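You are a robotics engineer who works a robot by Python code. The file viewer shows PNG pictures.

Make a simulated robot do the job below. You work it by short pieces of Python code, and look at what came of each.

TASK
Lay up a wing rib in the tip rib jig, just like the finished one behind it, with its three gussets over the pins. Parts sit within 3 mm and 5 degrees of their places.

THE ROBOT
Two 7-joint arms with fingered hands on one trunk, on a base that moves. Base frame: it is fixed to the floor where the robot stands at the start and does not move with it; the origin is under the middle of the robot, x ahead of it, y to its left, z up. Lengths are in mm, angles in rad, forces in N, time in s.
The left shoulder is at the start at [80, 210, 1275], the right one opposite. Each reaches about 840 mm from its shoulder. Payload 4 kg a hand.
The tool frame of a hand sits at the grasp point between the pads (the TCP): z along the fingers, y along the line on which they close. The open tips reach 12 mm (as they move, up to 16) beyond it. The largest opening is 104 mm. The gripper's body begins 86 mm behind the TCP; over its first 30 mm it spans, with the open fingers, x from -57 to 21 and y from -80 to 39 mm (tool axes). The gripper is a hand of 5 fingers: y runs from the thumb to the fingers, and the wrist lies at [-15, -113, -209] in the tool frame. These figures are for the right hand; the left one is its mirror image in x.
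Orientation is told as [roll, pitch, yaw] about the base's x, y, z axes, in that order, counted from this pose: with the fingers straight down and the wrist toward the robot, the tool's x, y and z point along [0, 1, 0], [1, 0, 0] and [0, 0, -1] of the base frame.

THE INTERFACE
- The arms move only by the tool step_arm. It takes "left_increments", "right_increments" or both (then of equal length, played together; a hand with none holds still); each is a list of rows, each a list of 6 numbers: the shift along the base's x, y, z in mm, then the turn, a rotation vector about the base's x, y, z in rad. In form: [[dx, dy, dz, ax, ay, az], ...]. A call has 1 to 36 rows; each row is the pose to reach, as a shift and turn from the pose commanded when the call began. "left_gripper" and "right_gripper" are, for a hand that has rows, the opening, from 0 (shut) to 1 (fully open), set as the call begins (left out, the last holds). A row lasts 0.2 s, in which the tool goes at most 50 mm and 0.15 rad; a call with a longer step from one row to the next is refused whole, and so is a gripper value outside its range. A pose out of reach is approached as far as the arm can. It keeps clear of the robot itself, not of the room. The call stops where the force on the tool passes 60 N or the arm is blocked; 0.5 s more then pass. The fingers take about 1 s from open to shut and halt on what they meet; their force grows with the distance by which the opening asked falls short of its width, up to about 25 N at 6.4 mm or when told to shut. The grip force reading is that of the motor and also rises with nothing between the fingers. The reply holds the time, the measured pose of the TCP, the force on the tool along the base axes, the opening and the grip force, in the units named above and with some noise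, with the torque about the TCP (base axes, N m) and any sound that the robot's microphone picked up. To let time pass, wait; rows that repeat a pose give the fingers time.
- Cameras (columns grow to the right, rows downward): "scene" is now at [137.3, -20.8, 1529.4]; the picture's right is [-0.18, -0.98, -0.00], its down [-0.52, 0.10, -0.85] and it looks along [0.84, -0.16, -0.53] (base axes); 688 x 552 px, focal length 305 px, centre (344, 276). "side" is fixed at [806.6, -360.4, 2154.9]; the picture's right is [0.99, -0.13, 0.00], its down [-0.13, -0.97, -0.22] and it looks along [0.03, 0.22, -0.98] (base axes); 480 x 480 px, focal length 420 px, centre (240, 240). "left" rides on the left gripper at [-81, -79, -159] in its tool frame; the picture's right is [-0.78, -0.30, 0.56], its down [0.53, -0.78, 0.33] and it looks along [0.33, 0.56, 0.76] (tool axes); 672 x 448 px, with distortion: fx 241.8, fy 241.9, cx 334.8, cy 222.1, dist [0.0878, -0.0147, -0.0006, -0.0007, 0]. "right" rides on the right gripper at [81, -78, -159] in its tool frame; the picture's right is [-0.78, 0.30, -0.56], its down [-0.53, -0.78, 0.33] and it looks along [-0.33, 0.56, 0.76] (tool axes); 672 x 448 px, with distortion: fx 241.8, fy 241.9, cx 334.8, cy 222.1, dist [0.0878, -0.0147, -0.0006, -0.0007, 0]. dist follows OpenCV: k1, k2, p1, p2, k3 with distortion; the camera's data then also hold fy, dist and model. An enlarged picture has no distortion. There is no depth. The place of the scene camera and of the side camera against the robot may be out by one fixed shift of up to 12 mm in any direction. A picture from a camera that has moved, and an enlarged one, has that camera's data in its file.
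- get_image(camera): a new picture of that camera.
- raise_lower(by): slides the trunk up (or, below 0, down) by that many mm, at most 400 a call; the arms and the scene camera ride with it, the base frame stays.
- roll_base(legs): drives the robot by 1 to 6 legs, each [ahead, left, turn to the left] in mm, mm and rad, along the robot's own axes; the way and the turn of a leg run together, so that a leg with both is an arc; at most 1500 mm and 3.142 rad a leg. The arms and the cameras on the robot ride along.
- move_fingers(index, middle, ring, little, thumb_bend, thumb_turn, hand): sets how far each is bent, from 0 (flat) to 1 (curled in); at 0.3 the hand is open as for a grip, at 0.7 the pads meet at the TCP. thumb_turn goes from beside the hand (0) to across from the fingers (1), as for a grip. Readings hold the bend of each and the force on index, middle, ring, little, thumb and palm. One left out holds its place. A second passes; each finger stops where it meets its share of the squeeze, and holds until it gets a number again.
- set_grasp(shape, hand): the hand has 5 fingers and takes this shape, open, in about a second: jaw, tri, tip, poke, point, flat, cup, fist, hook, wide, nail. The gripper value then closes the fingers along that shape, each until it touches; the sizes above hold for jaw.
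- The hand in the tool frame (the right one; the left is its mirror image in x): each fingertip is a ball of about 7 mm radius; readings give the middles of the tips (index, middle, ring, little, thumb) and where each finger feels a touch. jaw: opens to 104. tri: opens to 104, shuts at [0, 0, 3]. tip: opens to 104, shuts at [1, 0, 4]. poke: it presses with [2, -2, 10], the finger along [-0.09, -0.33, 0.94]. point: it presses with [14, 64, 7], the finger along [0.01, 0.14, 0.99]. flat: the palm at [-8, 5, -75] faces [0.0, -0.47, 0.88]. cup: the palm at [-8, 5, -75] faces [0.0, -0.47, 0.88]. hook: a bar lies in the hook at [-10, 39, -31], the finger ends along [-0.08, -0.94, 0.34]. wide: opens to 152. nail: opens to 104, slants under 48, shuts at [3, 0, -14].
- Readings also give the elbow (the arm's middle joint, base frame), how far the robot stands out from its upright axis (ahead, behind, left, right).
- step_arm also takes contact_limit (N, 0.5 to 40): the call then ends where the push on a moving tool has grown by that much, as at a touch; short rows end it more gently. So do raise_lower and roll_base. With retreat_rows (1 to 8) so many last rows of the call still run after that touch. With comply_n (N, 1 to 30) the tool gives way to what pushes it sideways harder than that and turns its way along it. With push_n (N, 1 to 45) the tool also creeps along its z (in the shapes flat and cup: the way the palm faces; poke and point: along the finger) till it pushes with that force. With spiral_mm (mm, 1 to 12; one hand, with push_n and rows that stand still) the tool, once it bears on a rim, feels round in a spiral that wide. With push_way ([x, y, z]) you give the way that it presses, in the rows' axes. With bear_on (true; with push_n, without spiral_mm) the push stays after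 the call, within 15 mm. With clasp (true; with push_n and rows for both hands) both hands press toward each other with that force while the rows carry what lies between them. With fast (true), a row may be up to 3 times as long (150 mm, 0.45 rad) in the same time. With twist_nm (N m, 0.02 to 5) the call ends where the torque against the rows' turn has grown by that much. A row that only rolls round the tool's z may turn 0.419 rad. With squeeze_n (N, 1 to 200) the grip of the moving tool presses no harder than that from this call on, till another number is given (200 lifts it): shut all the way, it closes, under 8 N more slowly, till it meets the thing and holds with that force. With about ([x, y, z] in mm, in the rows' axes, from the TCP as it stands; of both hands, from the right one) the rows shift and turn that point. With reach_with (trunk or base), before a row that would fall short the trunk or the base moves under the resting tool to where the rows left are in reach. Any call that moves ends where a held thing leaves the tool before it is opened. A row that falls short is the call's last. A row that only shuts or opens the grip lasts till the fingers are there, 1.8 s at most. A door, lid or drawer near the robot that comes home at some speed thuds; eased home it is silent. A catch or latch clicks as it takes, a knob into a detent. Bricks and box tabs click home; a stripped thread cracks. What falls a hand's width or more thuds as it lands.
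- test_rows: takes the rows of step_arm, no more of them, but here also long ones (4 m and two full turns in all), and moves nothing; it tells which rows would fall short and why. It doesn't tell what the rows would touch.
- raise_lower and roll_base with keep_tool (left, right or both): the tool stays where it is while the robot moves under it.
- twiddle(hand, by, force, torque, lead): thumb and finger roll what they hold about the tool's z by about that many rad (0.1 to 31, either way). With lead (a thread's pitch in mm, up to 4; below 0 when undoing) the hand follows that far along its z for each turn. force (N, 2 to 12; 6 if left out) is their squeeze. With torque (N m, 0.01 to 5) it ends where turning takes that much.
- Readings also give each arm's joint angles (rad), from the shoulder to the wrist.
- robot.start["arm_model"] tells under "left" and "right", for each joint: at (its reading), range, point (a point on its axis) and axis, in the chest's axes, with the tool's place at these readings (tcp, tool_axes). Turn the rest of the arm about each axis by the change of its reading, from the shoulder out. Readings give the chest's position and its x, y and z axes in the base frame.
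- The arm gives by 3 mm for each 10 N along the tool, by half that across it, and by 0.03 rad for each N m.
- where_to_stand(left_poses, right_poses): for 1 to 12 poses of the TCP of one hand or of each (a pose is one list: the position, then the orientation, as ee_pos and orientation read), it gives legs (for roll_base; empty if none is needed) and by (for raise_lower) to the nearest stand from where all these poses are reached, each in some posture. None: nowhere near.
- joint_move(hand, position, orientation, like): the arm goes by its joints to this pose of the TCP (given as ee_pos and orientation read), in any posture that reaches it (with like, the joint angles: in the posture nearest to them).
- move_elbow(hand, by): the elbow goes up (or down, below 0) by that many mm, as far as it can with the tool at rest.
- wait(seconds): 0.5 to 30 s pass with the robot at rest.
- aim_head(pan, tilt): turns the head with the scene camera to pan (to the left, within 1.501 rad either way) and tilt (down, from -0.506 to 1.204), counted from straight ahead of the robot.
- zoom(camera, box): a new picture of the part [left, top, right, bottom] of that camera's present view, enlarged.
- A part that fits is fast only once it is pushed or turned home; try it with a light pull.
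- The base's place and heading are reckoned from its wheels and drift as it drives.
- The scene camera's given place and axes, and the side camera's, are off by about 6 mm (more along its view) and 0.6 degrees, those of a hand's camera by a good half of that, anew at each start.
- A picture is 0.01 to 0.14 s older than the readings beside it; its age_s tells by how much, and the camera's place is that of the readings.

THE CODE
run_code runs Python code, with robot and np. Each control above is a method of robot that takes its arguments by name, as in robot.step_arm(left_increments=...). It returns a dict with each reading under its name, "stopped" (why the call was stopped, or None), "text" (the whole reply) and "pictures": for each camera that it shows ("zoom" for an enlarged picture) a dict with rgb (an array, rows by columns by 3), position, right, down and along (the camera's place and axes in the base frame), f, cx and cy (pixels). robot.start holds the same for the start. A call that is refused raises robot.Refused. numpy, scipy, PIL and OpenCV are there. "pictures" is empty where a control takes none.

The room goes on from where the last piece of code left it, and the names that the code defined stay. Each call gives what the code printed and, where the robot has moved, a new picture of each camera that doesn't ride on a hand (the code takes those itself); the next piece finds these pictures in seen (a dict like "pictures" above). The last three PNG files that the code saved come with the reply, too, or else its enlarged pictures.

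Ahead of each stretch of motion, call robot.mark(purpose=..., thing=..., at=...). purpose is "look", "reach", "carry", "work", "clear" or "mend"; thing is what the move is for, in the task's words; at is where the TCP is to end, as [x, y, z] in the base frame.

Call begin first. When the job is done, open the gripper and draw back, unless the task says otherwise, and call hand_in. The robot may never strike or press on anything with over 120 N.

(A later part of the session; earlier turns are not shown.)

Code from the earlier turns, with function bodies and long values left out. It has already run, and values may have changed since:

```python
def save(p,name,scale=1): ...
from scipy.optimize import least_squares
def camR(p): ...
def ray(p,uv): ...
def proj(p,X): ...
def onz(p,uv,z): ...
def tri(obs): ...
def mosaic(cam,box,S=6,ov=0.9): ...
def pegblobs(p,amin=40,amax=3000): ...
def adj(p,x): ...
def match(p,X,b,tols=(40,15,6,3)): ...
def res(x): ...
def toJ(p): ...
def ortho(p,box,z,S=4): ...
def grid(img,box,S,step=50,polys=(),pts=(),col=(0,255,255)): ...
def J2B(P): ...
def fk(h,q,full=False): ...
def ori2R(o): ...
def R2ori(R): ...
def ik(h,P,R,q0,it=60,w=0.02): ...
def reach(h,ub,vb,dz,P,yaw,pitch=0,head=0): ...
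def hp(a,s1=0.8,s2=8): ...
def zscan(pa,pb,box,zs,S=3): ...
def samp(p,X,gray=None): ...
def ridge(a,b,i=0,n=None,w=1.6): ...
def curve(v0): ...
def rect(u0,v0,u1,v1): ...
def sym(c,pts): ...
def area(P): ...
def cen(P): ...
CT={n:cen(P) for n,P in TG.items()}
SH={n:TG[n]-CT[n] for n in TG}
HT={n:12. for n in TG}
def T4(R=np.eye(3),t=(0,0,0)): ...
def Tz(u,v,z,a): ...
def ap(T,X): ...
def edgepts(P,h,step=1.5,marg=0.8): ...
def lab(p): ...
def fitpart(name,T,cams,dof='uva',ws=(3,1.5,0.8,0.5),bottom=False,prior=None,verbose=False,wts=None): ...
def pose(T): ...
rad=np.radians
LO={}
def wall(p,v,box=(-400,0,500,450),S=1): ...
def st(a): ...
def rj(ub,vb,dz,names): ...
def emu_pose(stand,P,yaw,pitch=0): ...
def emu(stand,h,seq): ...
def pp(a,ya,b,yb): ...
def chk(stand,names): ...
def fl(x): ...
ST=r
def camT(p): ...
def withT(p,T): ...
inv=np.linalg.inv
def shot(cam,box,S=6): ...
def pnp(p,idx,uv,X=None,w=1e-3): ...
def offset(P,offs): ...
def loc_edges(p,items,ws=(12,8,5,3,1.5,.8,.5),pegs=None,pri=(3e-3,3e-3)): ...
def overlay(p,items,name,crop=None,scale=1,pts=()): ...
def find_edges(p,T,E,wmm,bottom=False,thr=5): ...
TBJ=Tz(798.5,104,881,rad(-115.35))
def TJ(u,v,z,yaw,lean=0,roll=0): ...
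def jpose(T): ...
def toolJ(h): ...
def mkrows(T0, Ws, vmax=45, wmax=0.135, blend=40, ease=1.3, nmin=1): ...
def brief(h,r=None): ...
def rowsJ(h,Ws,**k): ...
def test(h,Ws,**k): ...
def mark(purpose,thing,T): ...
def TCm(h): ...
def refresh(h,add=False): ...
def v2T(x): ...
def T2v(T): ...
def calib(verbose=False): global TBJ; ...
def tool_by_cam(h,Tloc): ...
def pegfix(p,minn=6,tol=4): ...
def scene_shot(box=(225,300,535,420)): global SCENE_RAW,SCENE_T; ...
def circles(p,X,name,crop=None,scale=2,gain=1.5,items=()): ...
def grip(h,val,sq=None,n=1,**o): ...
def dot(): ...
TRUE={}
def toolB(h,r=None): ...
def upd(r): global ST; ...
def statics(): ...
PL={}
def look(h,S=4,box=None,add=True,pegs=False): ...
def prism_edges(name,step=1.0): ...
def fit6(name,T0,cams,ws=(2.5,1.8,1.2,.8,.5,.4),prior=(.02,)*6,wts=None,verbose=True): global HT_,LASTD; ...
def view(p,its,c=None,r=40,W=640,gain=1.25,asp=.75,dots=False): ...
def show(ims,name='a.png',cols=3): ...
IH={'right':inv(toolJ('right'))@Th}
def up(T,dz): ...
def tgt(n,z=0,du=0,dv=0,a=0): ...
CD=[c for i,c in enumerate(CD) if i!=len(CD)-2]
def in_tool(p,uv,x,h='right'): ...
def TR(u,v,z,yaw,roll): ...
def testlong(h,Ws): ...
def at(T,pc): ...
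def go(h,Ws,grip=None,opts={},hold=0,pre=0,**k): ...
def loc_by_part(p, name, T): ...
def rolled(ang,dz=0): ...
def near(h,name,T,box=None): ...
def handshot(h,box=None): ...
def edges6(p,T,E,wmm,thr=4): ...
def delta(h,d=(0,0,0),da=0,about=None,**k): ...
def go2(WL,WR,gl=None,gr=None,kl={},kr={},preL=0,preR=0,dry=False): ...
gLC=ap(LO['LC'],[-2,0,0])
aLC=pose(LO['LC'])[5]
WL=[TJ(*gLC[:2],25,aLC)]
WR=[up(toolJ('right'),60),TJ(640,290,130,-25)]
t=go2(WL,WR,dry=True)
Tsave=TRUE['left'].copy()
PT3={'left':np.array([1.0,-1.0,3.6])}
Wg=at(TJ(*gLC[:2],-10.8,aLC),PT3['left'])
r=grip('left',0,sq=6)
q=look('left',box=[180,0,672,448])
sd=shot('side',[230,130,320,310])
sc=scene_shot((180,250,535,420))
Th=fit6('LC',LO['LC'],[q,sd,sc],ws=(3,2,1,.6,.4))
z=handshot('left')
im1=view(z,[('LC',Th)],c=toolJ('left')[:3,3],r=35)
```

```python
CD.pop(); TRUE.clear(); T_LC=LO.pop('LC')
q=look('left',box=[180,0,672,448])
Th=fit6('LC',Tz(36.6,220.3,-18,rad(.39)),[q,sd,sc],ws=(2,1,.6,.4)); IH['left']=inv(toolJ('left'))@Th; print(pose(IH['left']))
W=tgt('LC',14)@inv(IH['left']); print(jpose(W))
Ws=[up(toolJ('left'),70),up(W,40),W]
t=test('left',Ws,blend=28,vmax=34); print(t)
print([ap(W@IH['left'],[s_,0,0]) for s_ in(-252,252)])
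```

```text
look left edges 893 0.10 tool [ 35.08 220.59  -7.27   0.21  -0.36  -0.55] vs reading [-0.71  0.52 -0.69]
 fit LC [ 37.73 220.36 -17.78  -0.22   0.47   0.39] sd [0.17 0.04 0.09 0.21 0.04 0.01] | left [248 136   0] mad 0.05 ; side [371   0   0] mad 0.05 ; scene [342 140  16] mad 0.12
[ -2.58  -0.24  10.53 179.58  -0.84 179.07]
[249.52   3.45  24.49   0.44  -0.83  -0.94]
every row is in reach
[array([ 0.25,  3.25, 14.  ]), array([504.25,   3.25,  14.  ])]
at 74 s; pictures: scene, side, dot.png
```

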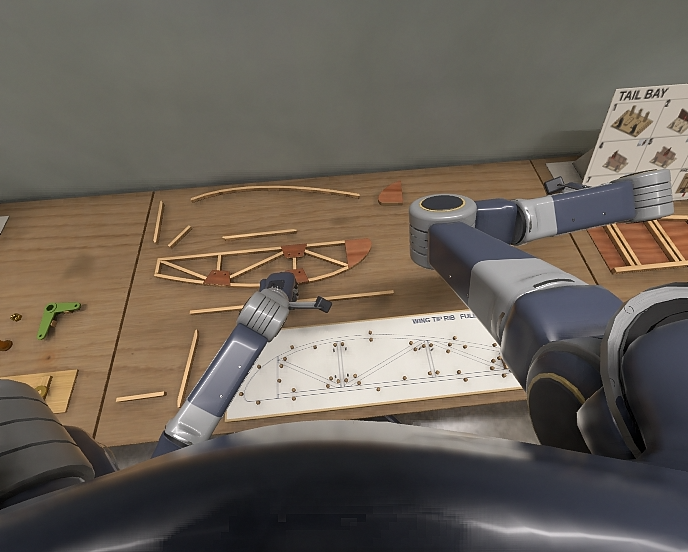

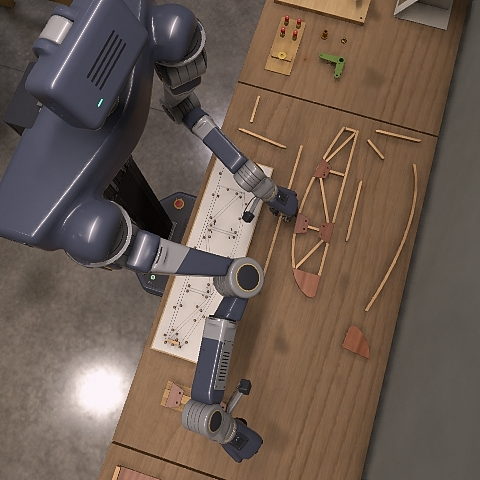

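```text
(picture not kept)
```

```python
W=tgt('LC',24)@inv(IH['left'])
mark('carry','straight cap strip',tgt('LC')@inv(IH['left']))
r=go('left',[up(toolJ('left'),72),up(W,30),W],blend=28,vmax=34); print(r['left_joint angles'],ap(inv(TBJ),r['left_elbow']))
def ends(n,T):
    P=SH[n]; d=P[:,0] if np.ptp(P[:,0])>np.ptp(P[:,1]) else P[:,1]
    i=np.argsort(d)[:2]; j=np.argsort(d)[-2:]; E=np.array([[*P[i].mean(0),0],[*P[j].mean(0),0]])
    print('  ends err',ap(T,E)-ap(tgt(n),E))
def measure(h,n,sidebox=(140,150,260,375),ws=(4,3,2,1,.6,.4),box=None,prior=(.02,)*6,S=5,T0=None,use=(1,1,1),img=True,r_=45):
    global q,sd,sc
    q=look(h,pegs=True,box=box or ([150,0,672,448] if h=='left' else [0,0,520,448]),S=S)
    cams=[q]
    if use[1]: sd=shot('side',list(sidebox)); cams.append(sd)
    if use[2]: sc=scene_shot(); cams.append(sc)
    T=fit6(n,toolJ(h)@IH[h] if T0 is None else T0,cams,ws=ws,prior=prior)
    if n in CT: print('  err',pose(T)-[*CT[n],0,0,0,0]); ends(n,T)
    IH[h]=inv(toolJ(h))@T; print('  inhand',pose(IH[h]))
    if img: show([view(c,[(n,T)],r=r_,W=600) for c in cams])
    return T
Th=measure('left','LC',r_=150)
```

```text
left t=77.3 stop: None J [247.56   4.35  35.3    0.41  -0.77  -0.86] F [ 0.51  0.79 -0.1 ] open 5.8 gf 5.8 ff [2.7, 2.7, 0.0, 0.0, 5.6, 0.0] chestz 1355.9
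[-1.328, 0.168, -0.346, 1.576, -0.607, -1.744, 1.552] [-64.55 -80.62 173.23]
 look left pegs 9 err 0.03 tool [247.44   3.14  35.57   0.28  -0.73  -0.97] vs reading [-0.12 -1.2   0.27]
scene pegs 30 err 0.05 moved [ 0.07  0.6  -0.2   0.05 -0.    0.  ]
 fit LC [248.86   3.13  24.86   0.2   -1.27  -1.34] sd [0.17 0.03 0.08 0.22 0.03 0.01] | left [240 128   0] mad 0.05 ; side [379   0   0] mad 0.04 ; scene [407   0   0] mad 0.04
  err [-3.39 -0.12 24.86  0.2  -1.27 -1.34]
  ends err [[-3.25  5.77 19.28]
 [-3.52 -6.02 30.44]]
  inhand [  -1.29   -0.05   10.73  179.91    0.54 -179.63]
at 77 s; pictures: scene, side, dot.png, a.png
```

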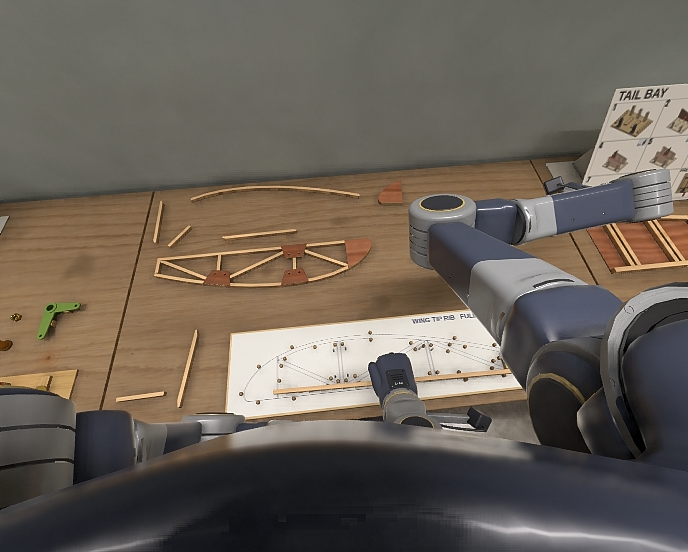

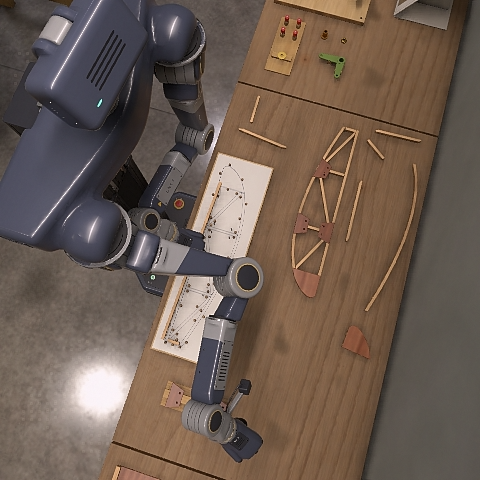

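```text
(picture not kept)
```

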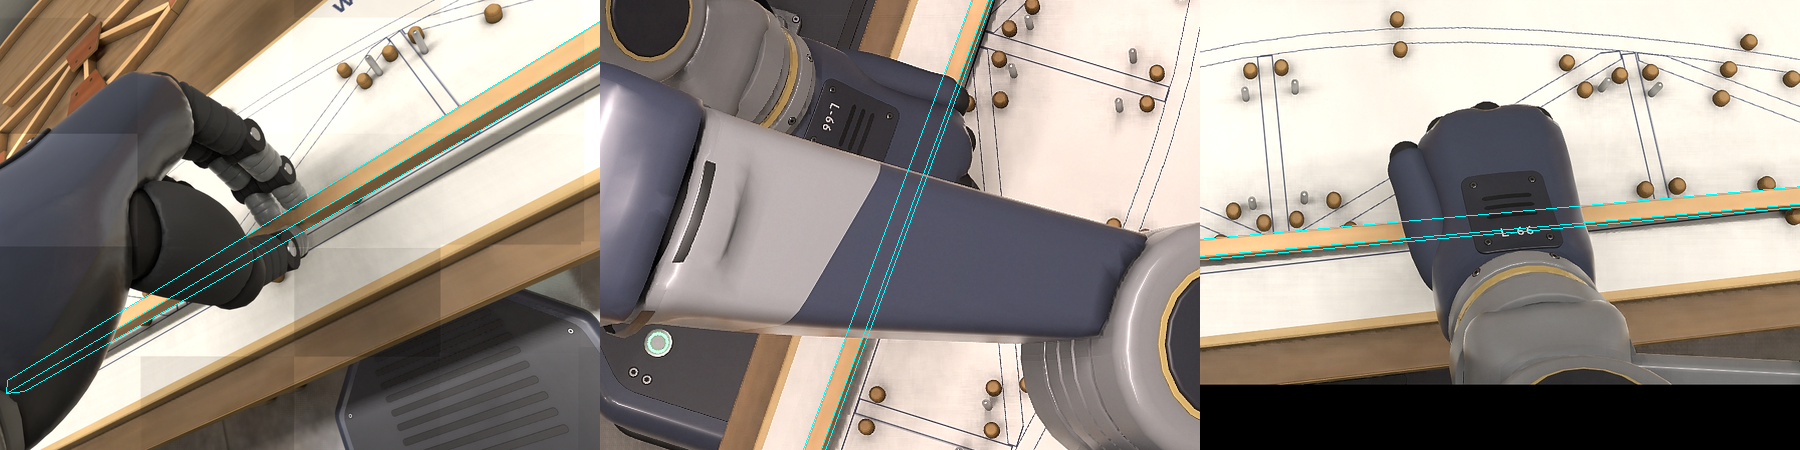

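```python
def aim(h,n,z,du=0,dv=0,a=0,gain=1.,**k):
    W=tgt(n,z,du,dv,a)@inv(IH[h])
    if gain!=1:
        T=toolJ(h); d=T2v(inv(T)@W); W2=T@v2T(d*gain); W2[2,3]=W[2,3]; W=W2
    return go(h,[W],**k)
r=aim('left','LC',13,vmax=6,hold=1)
Th=measure('left','LC',ws=(2,1,.6,.4),img=False)
```

```text
left t=78.4 stop: None J [253.95   4.34  22.75   0.43   0.59   0.54] F [ 0.86  0.29 -1.  ] open 5.8 gf 6.0 ff [2.7, 2.6, 0.0, 0.0, 5.4, 0.1] chestz 1353.9
 look left pegs 8 err 0.02 tool [253.05   4.29  22.49   0.27   0.65   0.29] vs reading [-0.9  -0.05 -0.26]
scene pegs 31 err 0.05 moved [-0.23 -0.63  0.17 -0.05  0.02 -0.01]
 fit LC [254.37   4.19  11.9   -0.16  -0.01  -0.06] sd [0.16 0.04 0.09 0.32 0.03 0.01] | left [239 130   0] mad 0.08 ; side [388   0   0] mad 0.04 ; scene [407   0   0] mad 0.05
  err [ 2.12  0.94 11.9  -0.16 -0.01 -0.06]
  ends err [[ 2.12  1.21 11.84]
 [ 2.12  0.67 11.96]]
  inhand [  -1.44   -0.16   10.57  179.57    0.67 -179.65]
at 78 s; pictures: scene, side, dot.png
```

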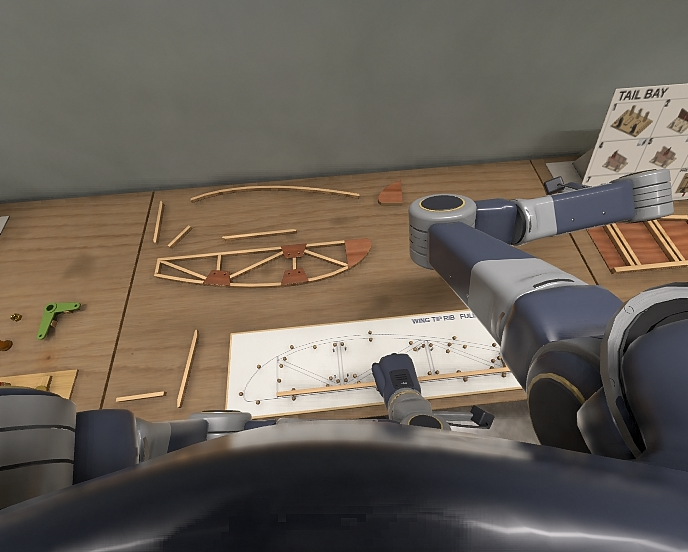

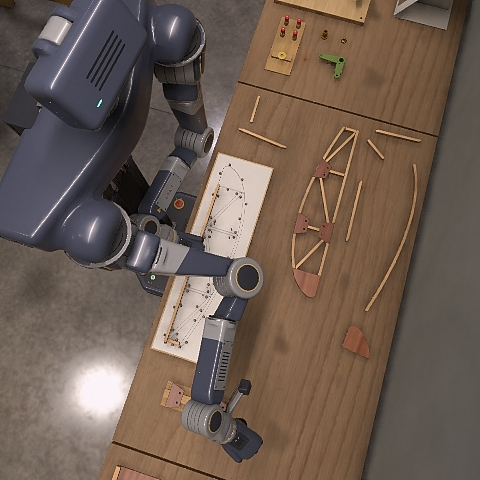

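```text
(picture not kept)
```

```python
I=inv(IH['left'])
r=go('left',[tgt('LC',11.8,.15,-.25)@I,tgt('LC',0.3,.15,-.25)@I],vmax=3.5,blend=.5,opts={'contact_limit':2.0})
Th=measure('left','LC',ws=(2,1,.6,.4),img=False)
show([view(c,[('LC',Th)],c=cc,r=35,W=560) for c,cc in((sd,(495,10,0)),(q,(480,10,0)),(sc,(15,5,0)))])
```

```text
left t=80.0 stop: None J [252.13   3.89  11.61   0.4    0.56   0.51] F [ 0.57 -0.28  0.2 ] open 5.8 gf 6.3 ff [2.8, 2.7, 0.1, 0.1, 5.5, 0.0] chestz 1353.9
 look left pegs 7 err 0.02 tool [251.28   3.56  11.89   0.17   0.58   0.28] vs reading [-0.85 -0.33  0.29]
scene pegs 29 err 0.05 moved [ 0.02  0.14 -0.06  0.01 -0.01  0.  ]
 fit LC [252.5    3.4    1.33  -0.31  -0.21  -0.1 ] sd [0.16 0.03 0.09 0.28 0.03 0.01] | left [239 128   0] mad 0.08 ; side [388   0   0] mad 0.05 ; scene [416   0   0] mad 0.05
  err [ 0.25  0.15  1.33 -0.31 -0.21 -0.1 ]
  ends err [[ 0.25  0.59  0.42]
 [ 0.25 -0.29  2.25]]
  inhand [  -1.33   -0.19   10.55  179.53    0.79 -179.62]
at 80 s; pictures: scene, side, dot.png, a.png
```

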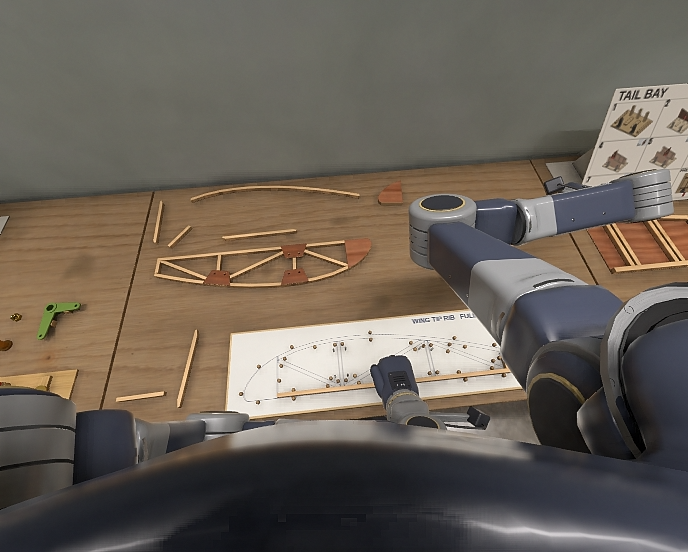

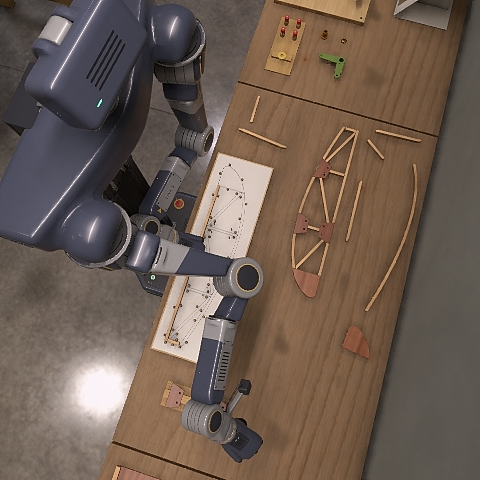

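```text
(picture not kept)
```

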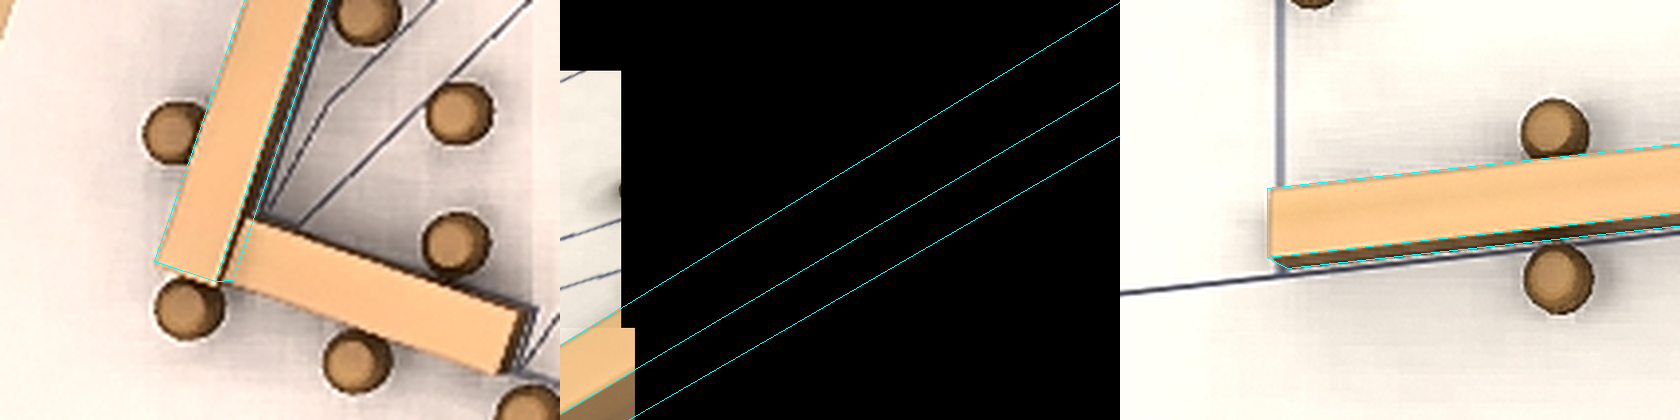

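```python
EST={'left':toolJ('left').copy(),'right':TJ(640,290,130,-25)}
def rowsJ(h,Ws,**k): return mkrows(TBJ@EST[h],[TBJ@W for W in Ws],**k)
def go(h,Ws,grip=None,opts={},hold=0,pre=0,**k):
    rows=rowsJ(h,Ws,**k).tolist(); rows=[[0.]*6]*pre+rows+[rows[-1]]*hold
    a={h+'_increments':rows,**opts}
    if grip is not None: a[h+'_gripper']=float(grip)
    r=upd(robot.step_arm(**a)); brief(h)
    EST[h]=toolJ(h).copy() if (r['stopped'] or 'push_n' in opts) else Ws[-1].copy()
    if 'short' in r['text']: print(r['text'].split('\n')[-1])
    return r
def trust(h,w=1.):
    d=T2v(inv(EST[h])@toolJ(h)); print('  off command',toolJ(h)[:3,3]-EST[h][:3,3],(jpose(toolJ(h))-jpose(EST[h]))[3:]); EST[h]=EST[h]@v2T(d*w)
def delta(h,d=(0,0,0),**k): return go(h,[T4(t=d)@EST[h]],**k)
calib(4)
def gpose(n,s_,z,h='left',flip=0,T=None):
    # tool pose for a grip on stick n, s_ mm along it from its middle
    T=LO[n] if T is None else T; a=AX[n]
    c=ap(T,[s_*np.cos(rad(a)),s_*np.sin(rad(a)),0]); return at(TJ(c[0],c[1],T[2,3]+z,pose(T)[5]+a+flip),PT3[h])
AX={'LC':0,'U1':90,'U2':90,'D1':-27.97,'D2':23.45,'D3':-28.05}
for n in('D1','D2','D3'):
    P=SH[n]; e=np.roll(P,-1,0)-P; i=np.linalg.norm(e,axis=1).argmax(); AX[n]=(np.degrees(np.arctan2(e[i,1],e[i,0]))+90)%180-90
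print(AX)
PT3['left']=np.array([0.5,-0.4,3.6])
mark('clear','straight cap strip',up(EST['left'],50))
r=delta('left',(0,0,-1.0),grip=0.2,hold=1)
Wh=gpose('U1',0,38); print(jpose(Wh))
mark('reach','long upright',gpose('U1',0,7.2))
Ws=[up(EST['left'],58),up(Wh,35),Wh]; t=test('left',Ws,blend=30); print(t)
if t.startswith('every'):
    r=go('left',Ws,blend=30,hold=1); print(r['left_joint angles'],ap(inv(TBJ),r['left_elbow']))
    sd=shot('side',[140,150,260,375]); sc=scene_shot()
    T=fit6('LC',tgt('LC'),[sd,sc],ws=(1.5,1,.6,.4),prior=(.02,.02,.05,1,.05,.02)); ends('LC',T); PL['LC']=T
    q=look('left',box=[180,0,672,448],pegs='both'); trust('left',0)
    z=handshot('left'); show([view(z,[('U1',LO['U1'])],r=60),view(sd,[('LC',T),('U3',PL['U3'])],c=(490,15,0),r=40)])
```

```text
MC [-0.57 -1.94  2.74 -0.21 -0.32  0.07] [ 1.5   1.33  1.43  0.32 -0.25 -0.07] TBJ [ 796.52  102.42  879.77    0.      0.   -115.1 ]
[[-0.59 -0.18 -1.08  0.06  0.08  0.01]
 [ 0.21  1.35 -0.09 -0.11 -0.04  0.04]
 [-0.35 -0.63  0.29 -0.1  -0.   -0.03]
 [-0.34 -0.03  0.19 -0.15 -0.    0.01]]
{'LC': 0, 'U1': 90, 'U2': 90, 'D1': np.float64(-27.9495195843227), 'D2': np.float64(23.503811901628424), 'D3': np.float64(-28.07248693585298)}
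left t=80.9 stop: None J [252.79   2.27  11.     0.37   0.57   0.29] F [ 0.01  0.22 -1.1 ] open 16.6 gf 0.1 ff [0.1, 0.0, 0.0, 0.1, 0.0, 0.1] chestz 1353.9
[-295.85   34.62   23.6     0.      0.      1.58]
every row is in reach
left t=86.7 stop: None J [-293.57   34.93   22.55    0.07   -0.08    1.83] F [0.95 0.33 0.3 ] open 22.4 gf 0.0 ff [0.0, 0.0, 0.0, 0.0, 0.1, 0.0] chestz 1354.9
[-0.386, -0.977, 0.894, 1.873, 1.213, -0.7, -0.763] [-173.19 -338.42  317.63]
scene pegs 30 err 0.05 moved [ 0.14 -0.28  0.17 -0.03 -0.   -0.  ]
 fit LC [252.4    2.8    0.37  -0.01  -0.    -0.02] sd [0.16 0.04 0.14 0.3  0.05 0.01] | side [429   0   0] mad 0.06 ; scene [504   0   0] mad 0.05
  ends err [[ 0.15 -0.35  0.37]
 [ 0.15 -0.55  0.37]]
 look left edges 854 0.11 tool [-292.59   34.15   22.94    0.06   -0.18    1.8 ] vs reading [ 0.98 -0.78  0.39]
  off command [ 3.26 -0.46 -0.66] [ 0.06 -0.18  0.22]
at 87 s; pictures: scene, side, dot.png, a.png
```

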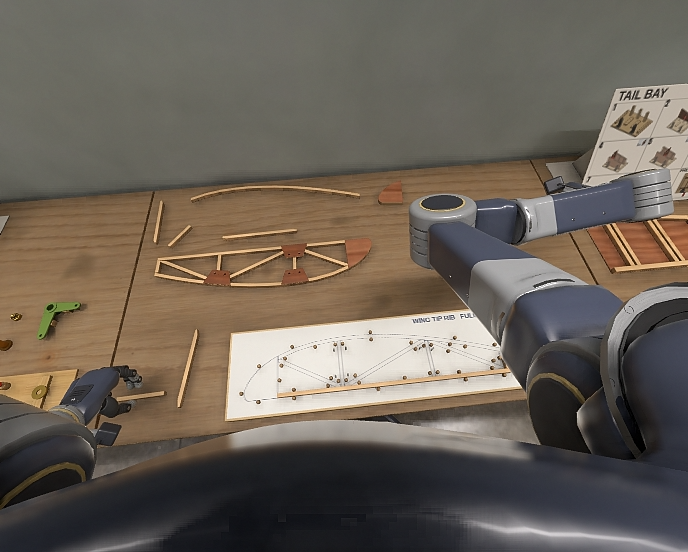

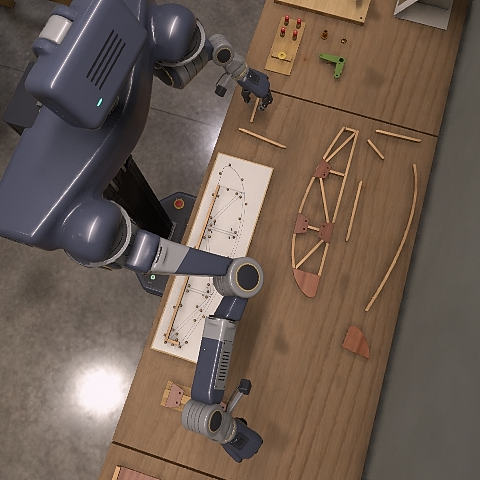

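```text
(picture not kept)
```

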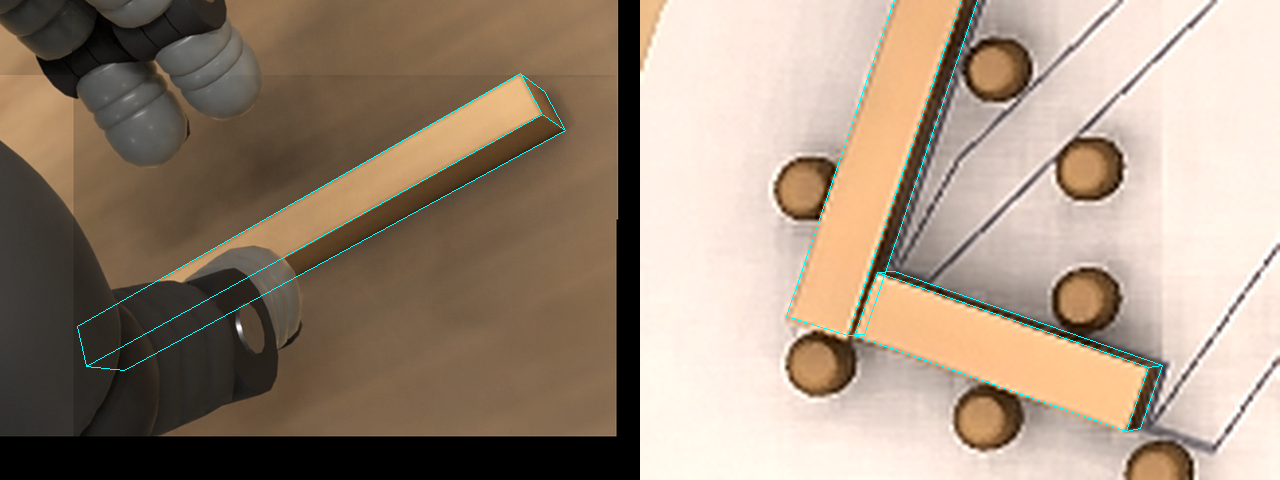

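```python
def pick(h,n,Wg,sq=6,box=None):
    r=go(h,[Wg],vmax=14)
    q=look(h,box=box or [180,0,672,448],add=False); trust(h,0)
    e=(inv(Wg)@toolJ(h))[:3,3]
    if abs(e[1])>2.5 or e[2]<-1.6 or e[2]>1.8:
        print('correct',e); trust(h); r=go(h,[Wg],hold=1); q=look(h,box=box or [180,0,672,448],add=False)
    T0=LO.pop(n); Tt=toolJ(h).copy()
    r=grip(h,0,sq=sq); TRUE[h]=Tt
    z=handshot(h,[230,120,520,330] if h=='left' else None); T=fit6(n,T0,[z],ws=(2.5,1.5,1,.6,.4),prior=(.1,.1,1,.1,.1,.03)); IH[h]=inv(Tt)@T; print('  inhand',pose(IH[h]))
    return z,T
z,T=pick('left','U1',gpose('U1',0,7.2))
W=tgt('U1',15,dv=.3)@inv(IH['left']); print(jpose(W))
show([view(z,[('U1',T)],r=60)])
```

```text
left t=87.8 stop: None J [-294.68   34.18   -7.89    0.08   -0.17    1.88] F [ 1.35  0.19 -0.5 ] open 22.4 gf 0.1 ff [0.1, 0.0, 0.0, 0.1, 0.1, 0.0] chestz 1355.4
 look left edges 756 0.10 tool [-293.96   34.09   -6.8     0.05   -0.18    1.88] vs reading [ 0.72 -0.09  1.09]
  off command [ 1.89 -0.52  0.4 ] [ 0.05 -0.18  0.29]
left t=89.1 stop: None J [-294.73   33.86   -7.6     0.06   -0.16    1.87] F [-0.4  -0.08  0.2 ] open 4.0 gf 6.5 ff [2.1, 2.5, 0.1, 0.0, 4.6, 0.1] chestz 1355.4
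  tips [[-8.4, 9.3, 4.6], [9.4, 7.5, 4.0], [24.0, -7.3, -56.5], [36.4, -7.3, -63.1], [-1.0, -9.8, 3.4]]
 fit U1 [-296.17   31.66  -14.84   -1.01   -0.07  -82.48] sd [0.77 0.32 1.59 0.85 0.63 0.47] | left [54 30 12] mad 0.03
  inhand [  2.32  -2.36   8.03 178.8    0.1  -95.64]
[137.39  60.42  23.08   0.22  -1.18  84.36]
at 89 s; pictures: scene, side, dot.png, a.png
```

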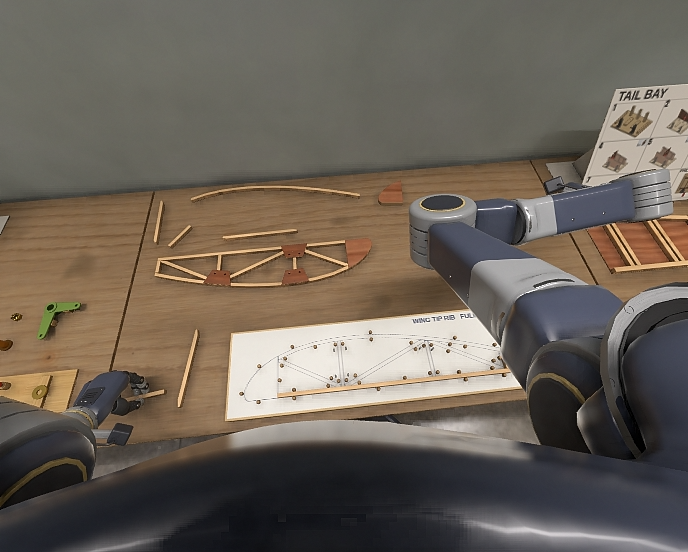

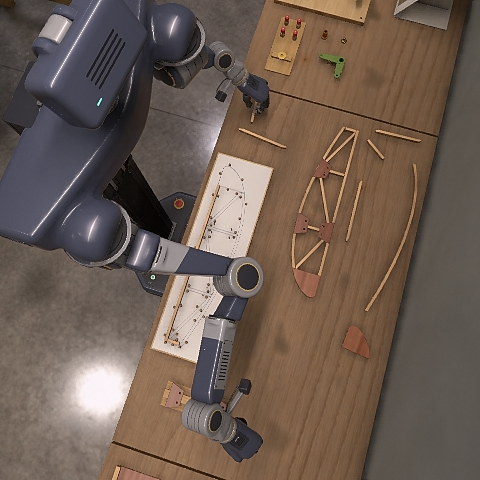

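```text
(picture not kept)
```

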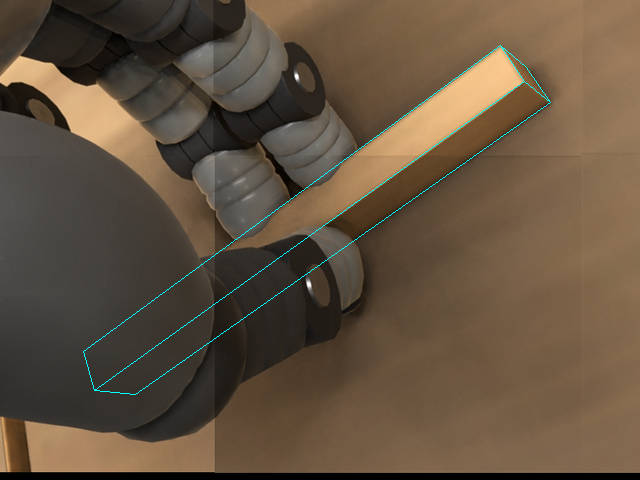

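```python
def fit6(name,T0,cams,ws=(2.5,1.8,1.2,.8,.5,.4),prior=(.02,)*6,verbose=True):
    global HT_,LASTD
    HT_=HT[name]; E=prism_edges(name); x=np.zeros(6); c0=np.array([0,0,HT_/2]); prior=np.array(prior,float)
    mk=lambda x:T0@T4(t=c0)@v2T(x*[1,1,1,.0175,.0175,.0175])@T4(t=-c0)
    for w in ws:
        D=[(p,*edges6(p,mk(x),E,w)) for p in cams]; fs=max(0.1,w/4)
        def rs(x):
            T=mk(x); r=[((proj(p,ap(T,e[:,:3]))-q)*n2).sum(1)/sc*(1 if p.get('cam') in('left','right') else .6) for p,e,q,n2,sc in D if len(e)]
            r=np.concatenate(r) if r else np.zeros(0)
            return np.r_[np.sign(r)*fs*np.sqrt(np.log1p((r/fs)**2)),x*prior]
        so=least_squares(rs,x); x=so.x
    T=mk(x); LASTD=D
    if verbose:
        msg=[]
        for p,e,q,n2,sc in D:
            if len(e): r=((proj(p,ap(T,e[:,:3]))-q)*n2).sum(1)/sc; msg.append('%s %s %.2f'%(p.get('cam'),np.bincount(e[:,12].astype(int),minlength=3),np.median(np.abs(r))))
        sd_=np.sqrt(np.diag(inv(so.jac.T@so.jac)))*.3
        print(' fit',name,pose(T),'sd',sd_,'|',' ; '.join(msg))
    return T
T=fit6('U1',Tz(-296.2,33.6,-18,rad(-82.5)),[z],ws=(1.5,1,.6,.4),prior=(.05,.05,3,.2,.2,.02))
T=T@Tz(0,0,0,np.pi); IH['left']=inv(toolJ('left'))@T; print(pose(IH['left']))
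W=tgt('U1',15,dv=.3)@inv(IH['left']); print(jpose(W))
Ws=[up(EST['left'],68),up(W,32),W]; t=test('left',Ws,blend=26,vmax=42); print(t)
if t.startswith('every'):
    mark('carry','long upright',tgt('U1')@inv(IH['left']))
    r=go('left',Ws,blend=26,vmax=42,hold=1); print(r['left_joint angles'],ap(inv(TBJ),r['left_elbow']))
    Th=measure('left','U1',sidebox=(180,190,260,270),r_=70); trust('left',0)
```

```text
fit U1 [-296.69   33.13  -17.99   -0.39   -0.61  -82.86] sd [0.11 0.14 0.1  0.7  0.53 0.4 ] | left [55 30 12] 0.07
[   2.8    -0.88   11.18 -179.43   -0.64   84.74]
[139.99  55.29  26.21   0.69  -0.51 -95.26]
every row is in reach
left t=92.8 stop: None J [141.03  53.86  25.92   0.89  -0.76 -94.89] F [-0.22  0.01 -0.1 ] open 1.1 gf 6.1 ff [2.5, 3.1, 0.0, 0.0, 5.7, 0.0] chestz 1354.7
[-0.812, -0.229, 0.183, 1.883, 0.618, -1.325, -1.063] [-153.59 -158.42  187.33]
 look left pegs 11 err 0.05 tool [137.58  52.99  25.54   0.8   -0.84 -94.97] vs reading [-3.46 -0.88 -0.38]
scene pegs 19 err 0.04 moved [ 0.08  0.24 -0.22  0.02 -0.01  0.01]
 fit U1 [137.1   55.91  13.76  -2.79   1.98  -2.17] sd [0.16 0.1  0.32 0.44 0.5  0.22] | left [51 30 10] 0.04 ; side [23  0  0] 0.54 ; scene [30  8  8] 0.10
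  err [-2.4  -1.84 13.76 -2.79  1.98 -2.17]
  ends err [[-4.21 -1.75 16.19]
 [-0.6  -1.93 11.33]]
  inhand [  3.04  -0.89  11.72 178.09  -2.74  87.18]
  off command [-2.41 -2.31 -0.68] [ 0.11 -0.34  0.3 ]
at 93 s; pictures: scene, side, dot.png, a.png
```

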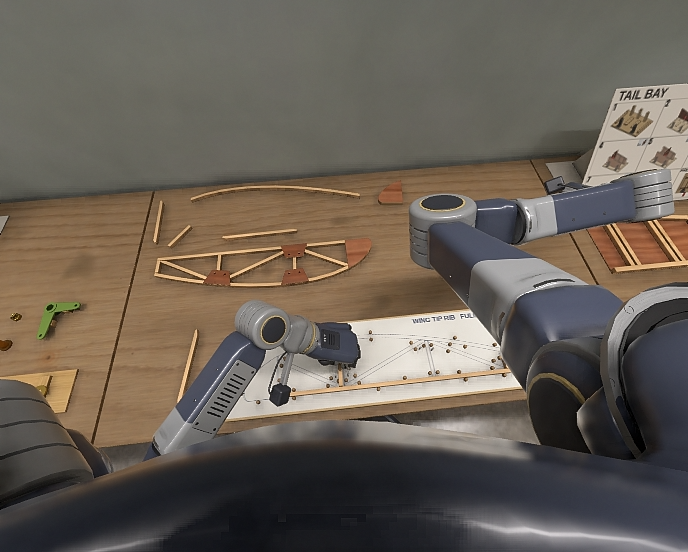

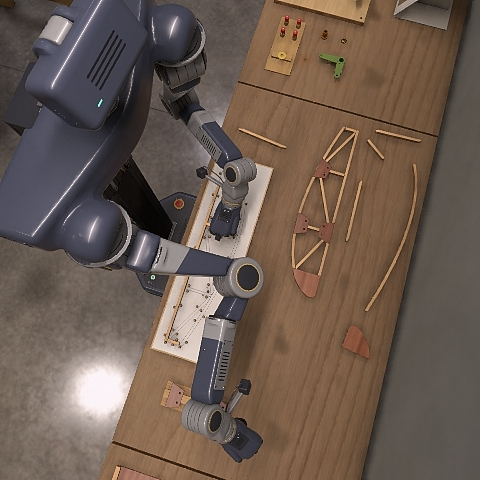

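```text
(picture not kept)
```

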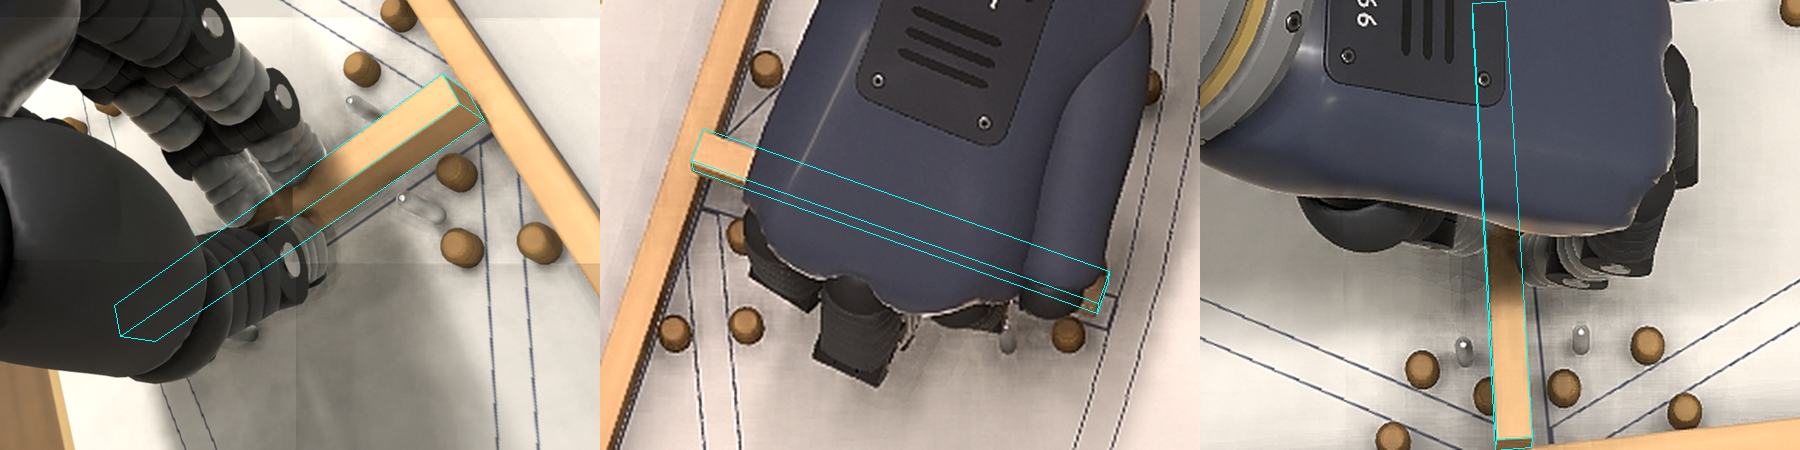

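```python
def recal(h,T):
    calib(2); TRUE[h]=tool_by_cam(h,camT(q)); IH[h]=inv(TRUE[h])@T
old=toolJ('left').copy(); recal('left',Th); print(jpose(toolJ('left')),jpose(old))
EST['left']=toolJ('left').copy(); EST['left'][:3,3]+=[0.6,0.8,0]
r=aim('left','U1',12.5,dv=.6,vmax=5,hold=1)
Th=measure('left','U1',sidebox=(180,190,260,270),ws=(1.5,1,.6,.4),r_=70); trust('left')
```

```text
MC [-0.16 -1.8   2.68 -0.2  -0.29  0.08] [ 1.3   1.48  1.62  0.31 -0.24 -0.05] TBJ [ 796.58  102.26  879.47    0.      0.   -115.12]
[[ 0.71  0.33  0.24  0.05  0.06 -0.02]
 [ 0.46  3.53 -0.06 -0.12  0.06 -0.01]]
[137.86  53.31  25.8    0.81  -0.83 -94.94] [137.58  52.99  25.54   0.8   -0.84 -94.97]
left t=93.7 stop: None J [141.82  56.6   25.78   2.78   2.35 -93.11] F [ 0.43  0.97 -0.3 ] open 0.9 gf 5.8 ff [2.4, 3.4, 0.0, 0.0, 5.9, 0.2] chestz 1353.7
 look left pegs 13 err 0.10 tool [140.13  54.99  25.97   2.7    2.36 -93.05] vs reading [-1.69 -1.6   0.19]
scene pegs 18 err 0.05 moved [-0.43  0.15  0.03  0.    0.03 -0.02]
 fit U1 [140.02  58.15  13.6   -0.17   0.01  -0.6 ] sd [0.1  0.09 0.22 0.35 0.5  0.14] | left [52 31  8] 0.04 ; side [30  0  0] 0.25 ; scene [46  0  0] 0.10
  err [ 0.52  0.4  13.6  -0.17  0.01 -0.6 ]
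  ends err [[ 0.    0.41 13.75]
 [ 1.04  0.4  13.45]]
  inhand [  2.64  -0.87  12.46 177.58  -2.81  87.55]
  off command [ 0.19 -0.21  1.55] [ 0.04  0.31 -0.25]
at 94 s; pictures: scene, side, dot.png, a.png
```

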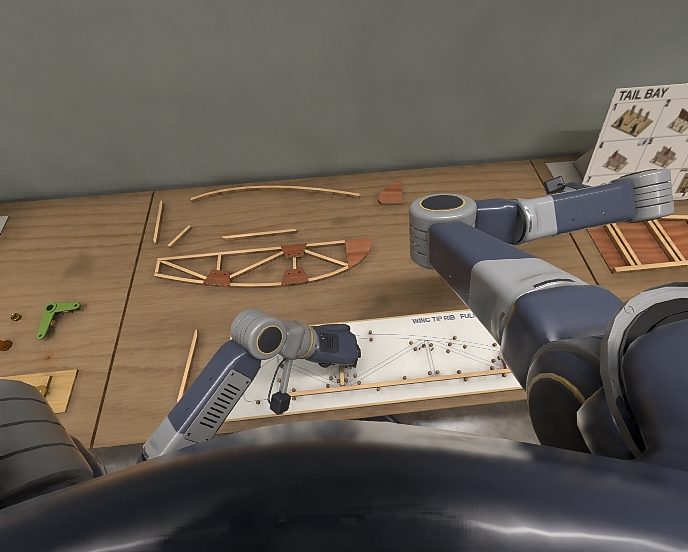

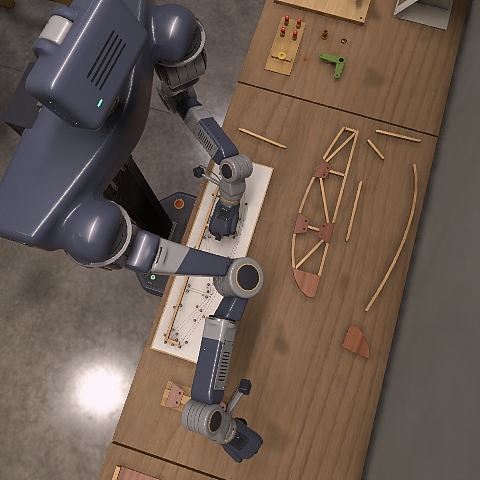

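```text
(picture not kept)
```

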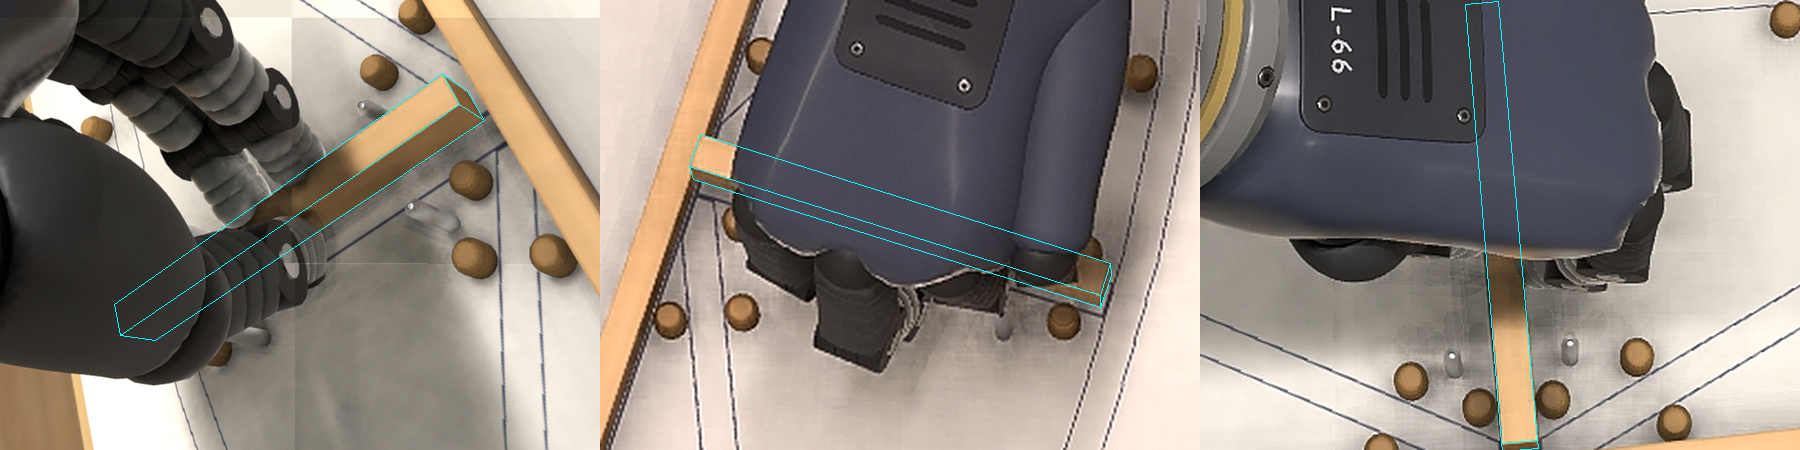

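```python
def insert(h,n,d0=(0,0),d1=(0,0),z1=0.0,zmid=8,cl=2.0,a=0):
    I=inv(IH[h]); return go(h,[tgt(n,zmid,*d0,a)@I,tgt(n,z1,*d1,a)@I],vmax=4,blend=2,opts={'contact_limit':cl})
r=insert('left','U1',(0,.3),(0,-.5))
Th=measure('left','U1',sidebox=(180,190,260,270),ws=(1.5,1,.6,.4),r_=70); trust('left')
```

```text
left t=95.1 stop: None J [141.63  55.07  12.16   2.75   2.23 -92.56] F [-0.68 -0.21 -0.5 ] open 2.3 gf 6.4 ff [2.3, 3.4, 0.1, 0.1, 5.7, 0.0] chestz 1353.7
 look left pegs 11 err 0.09 tool [139.51  53.96  12.11   2.65   2.28 -92.59] vs reading [-2.12 -1.11 -0.05]
scene pegs 19 err 0.04 moved [ 0.3   0.17 -0.14  0.02 -0.02  0.01]
 fit U1 [139.1   57.16   0.02   0.17   0.52   0.05] sd [0.12 0.11 0.21 0.31 0.75 0.13] | left [55  8  7] 0.04 ; side [25  0  0] 0.07 ; scene [26  0  0] 0.06
  err [-0.4  -0.59  0.02  0.17  0.52  0.05]
  ends err [[-0.36 -0.59 -0.12]
 [-0.45 -0.59  0.17]]
  inhand [  2.69  -1.12  12.17 178.01  -3.28  87.38]
  off command [-0.13 -0.09 -0.25] [-0.05 -0.26 -0.14]
at 95 s; pictures: scene, side, dot.png, a.png
```

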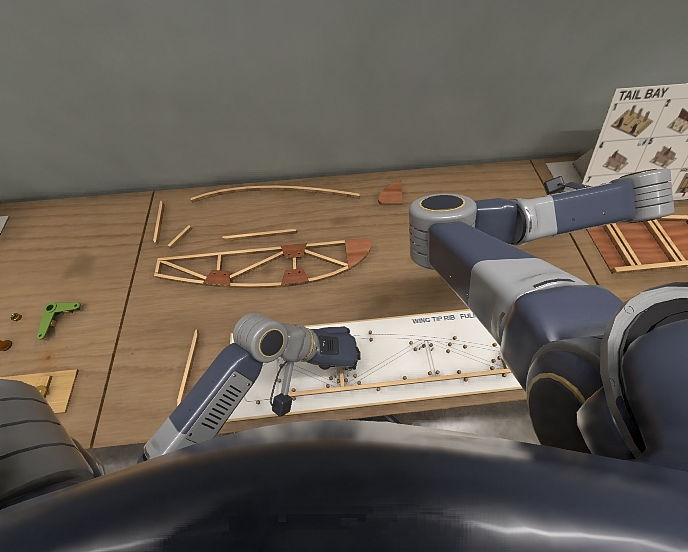

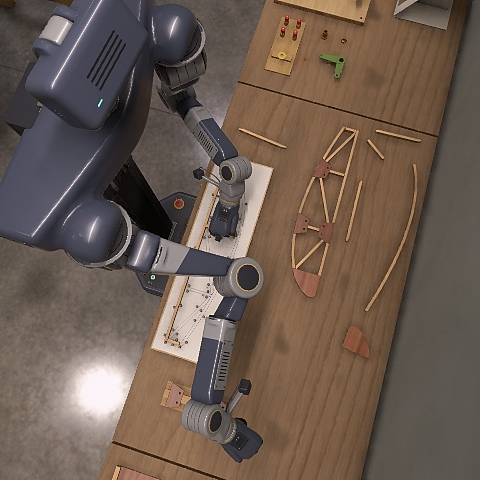

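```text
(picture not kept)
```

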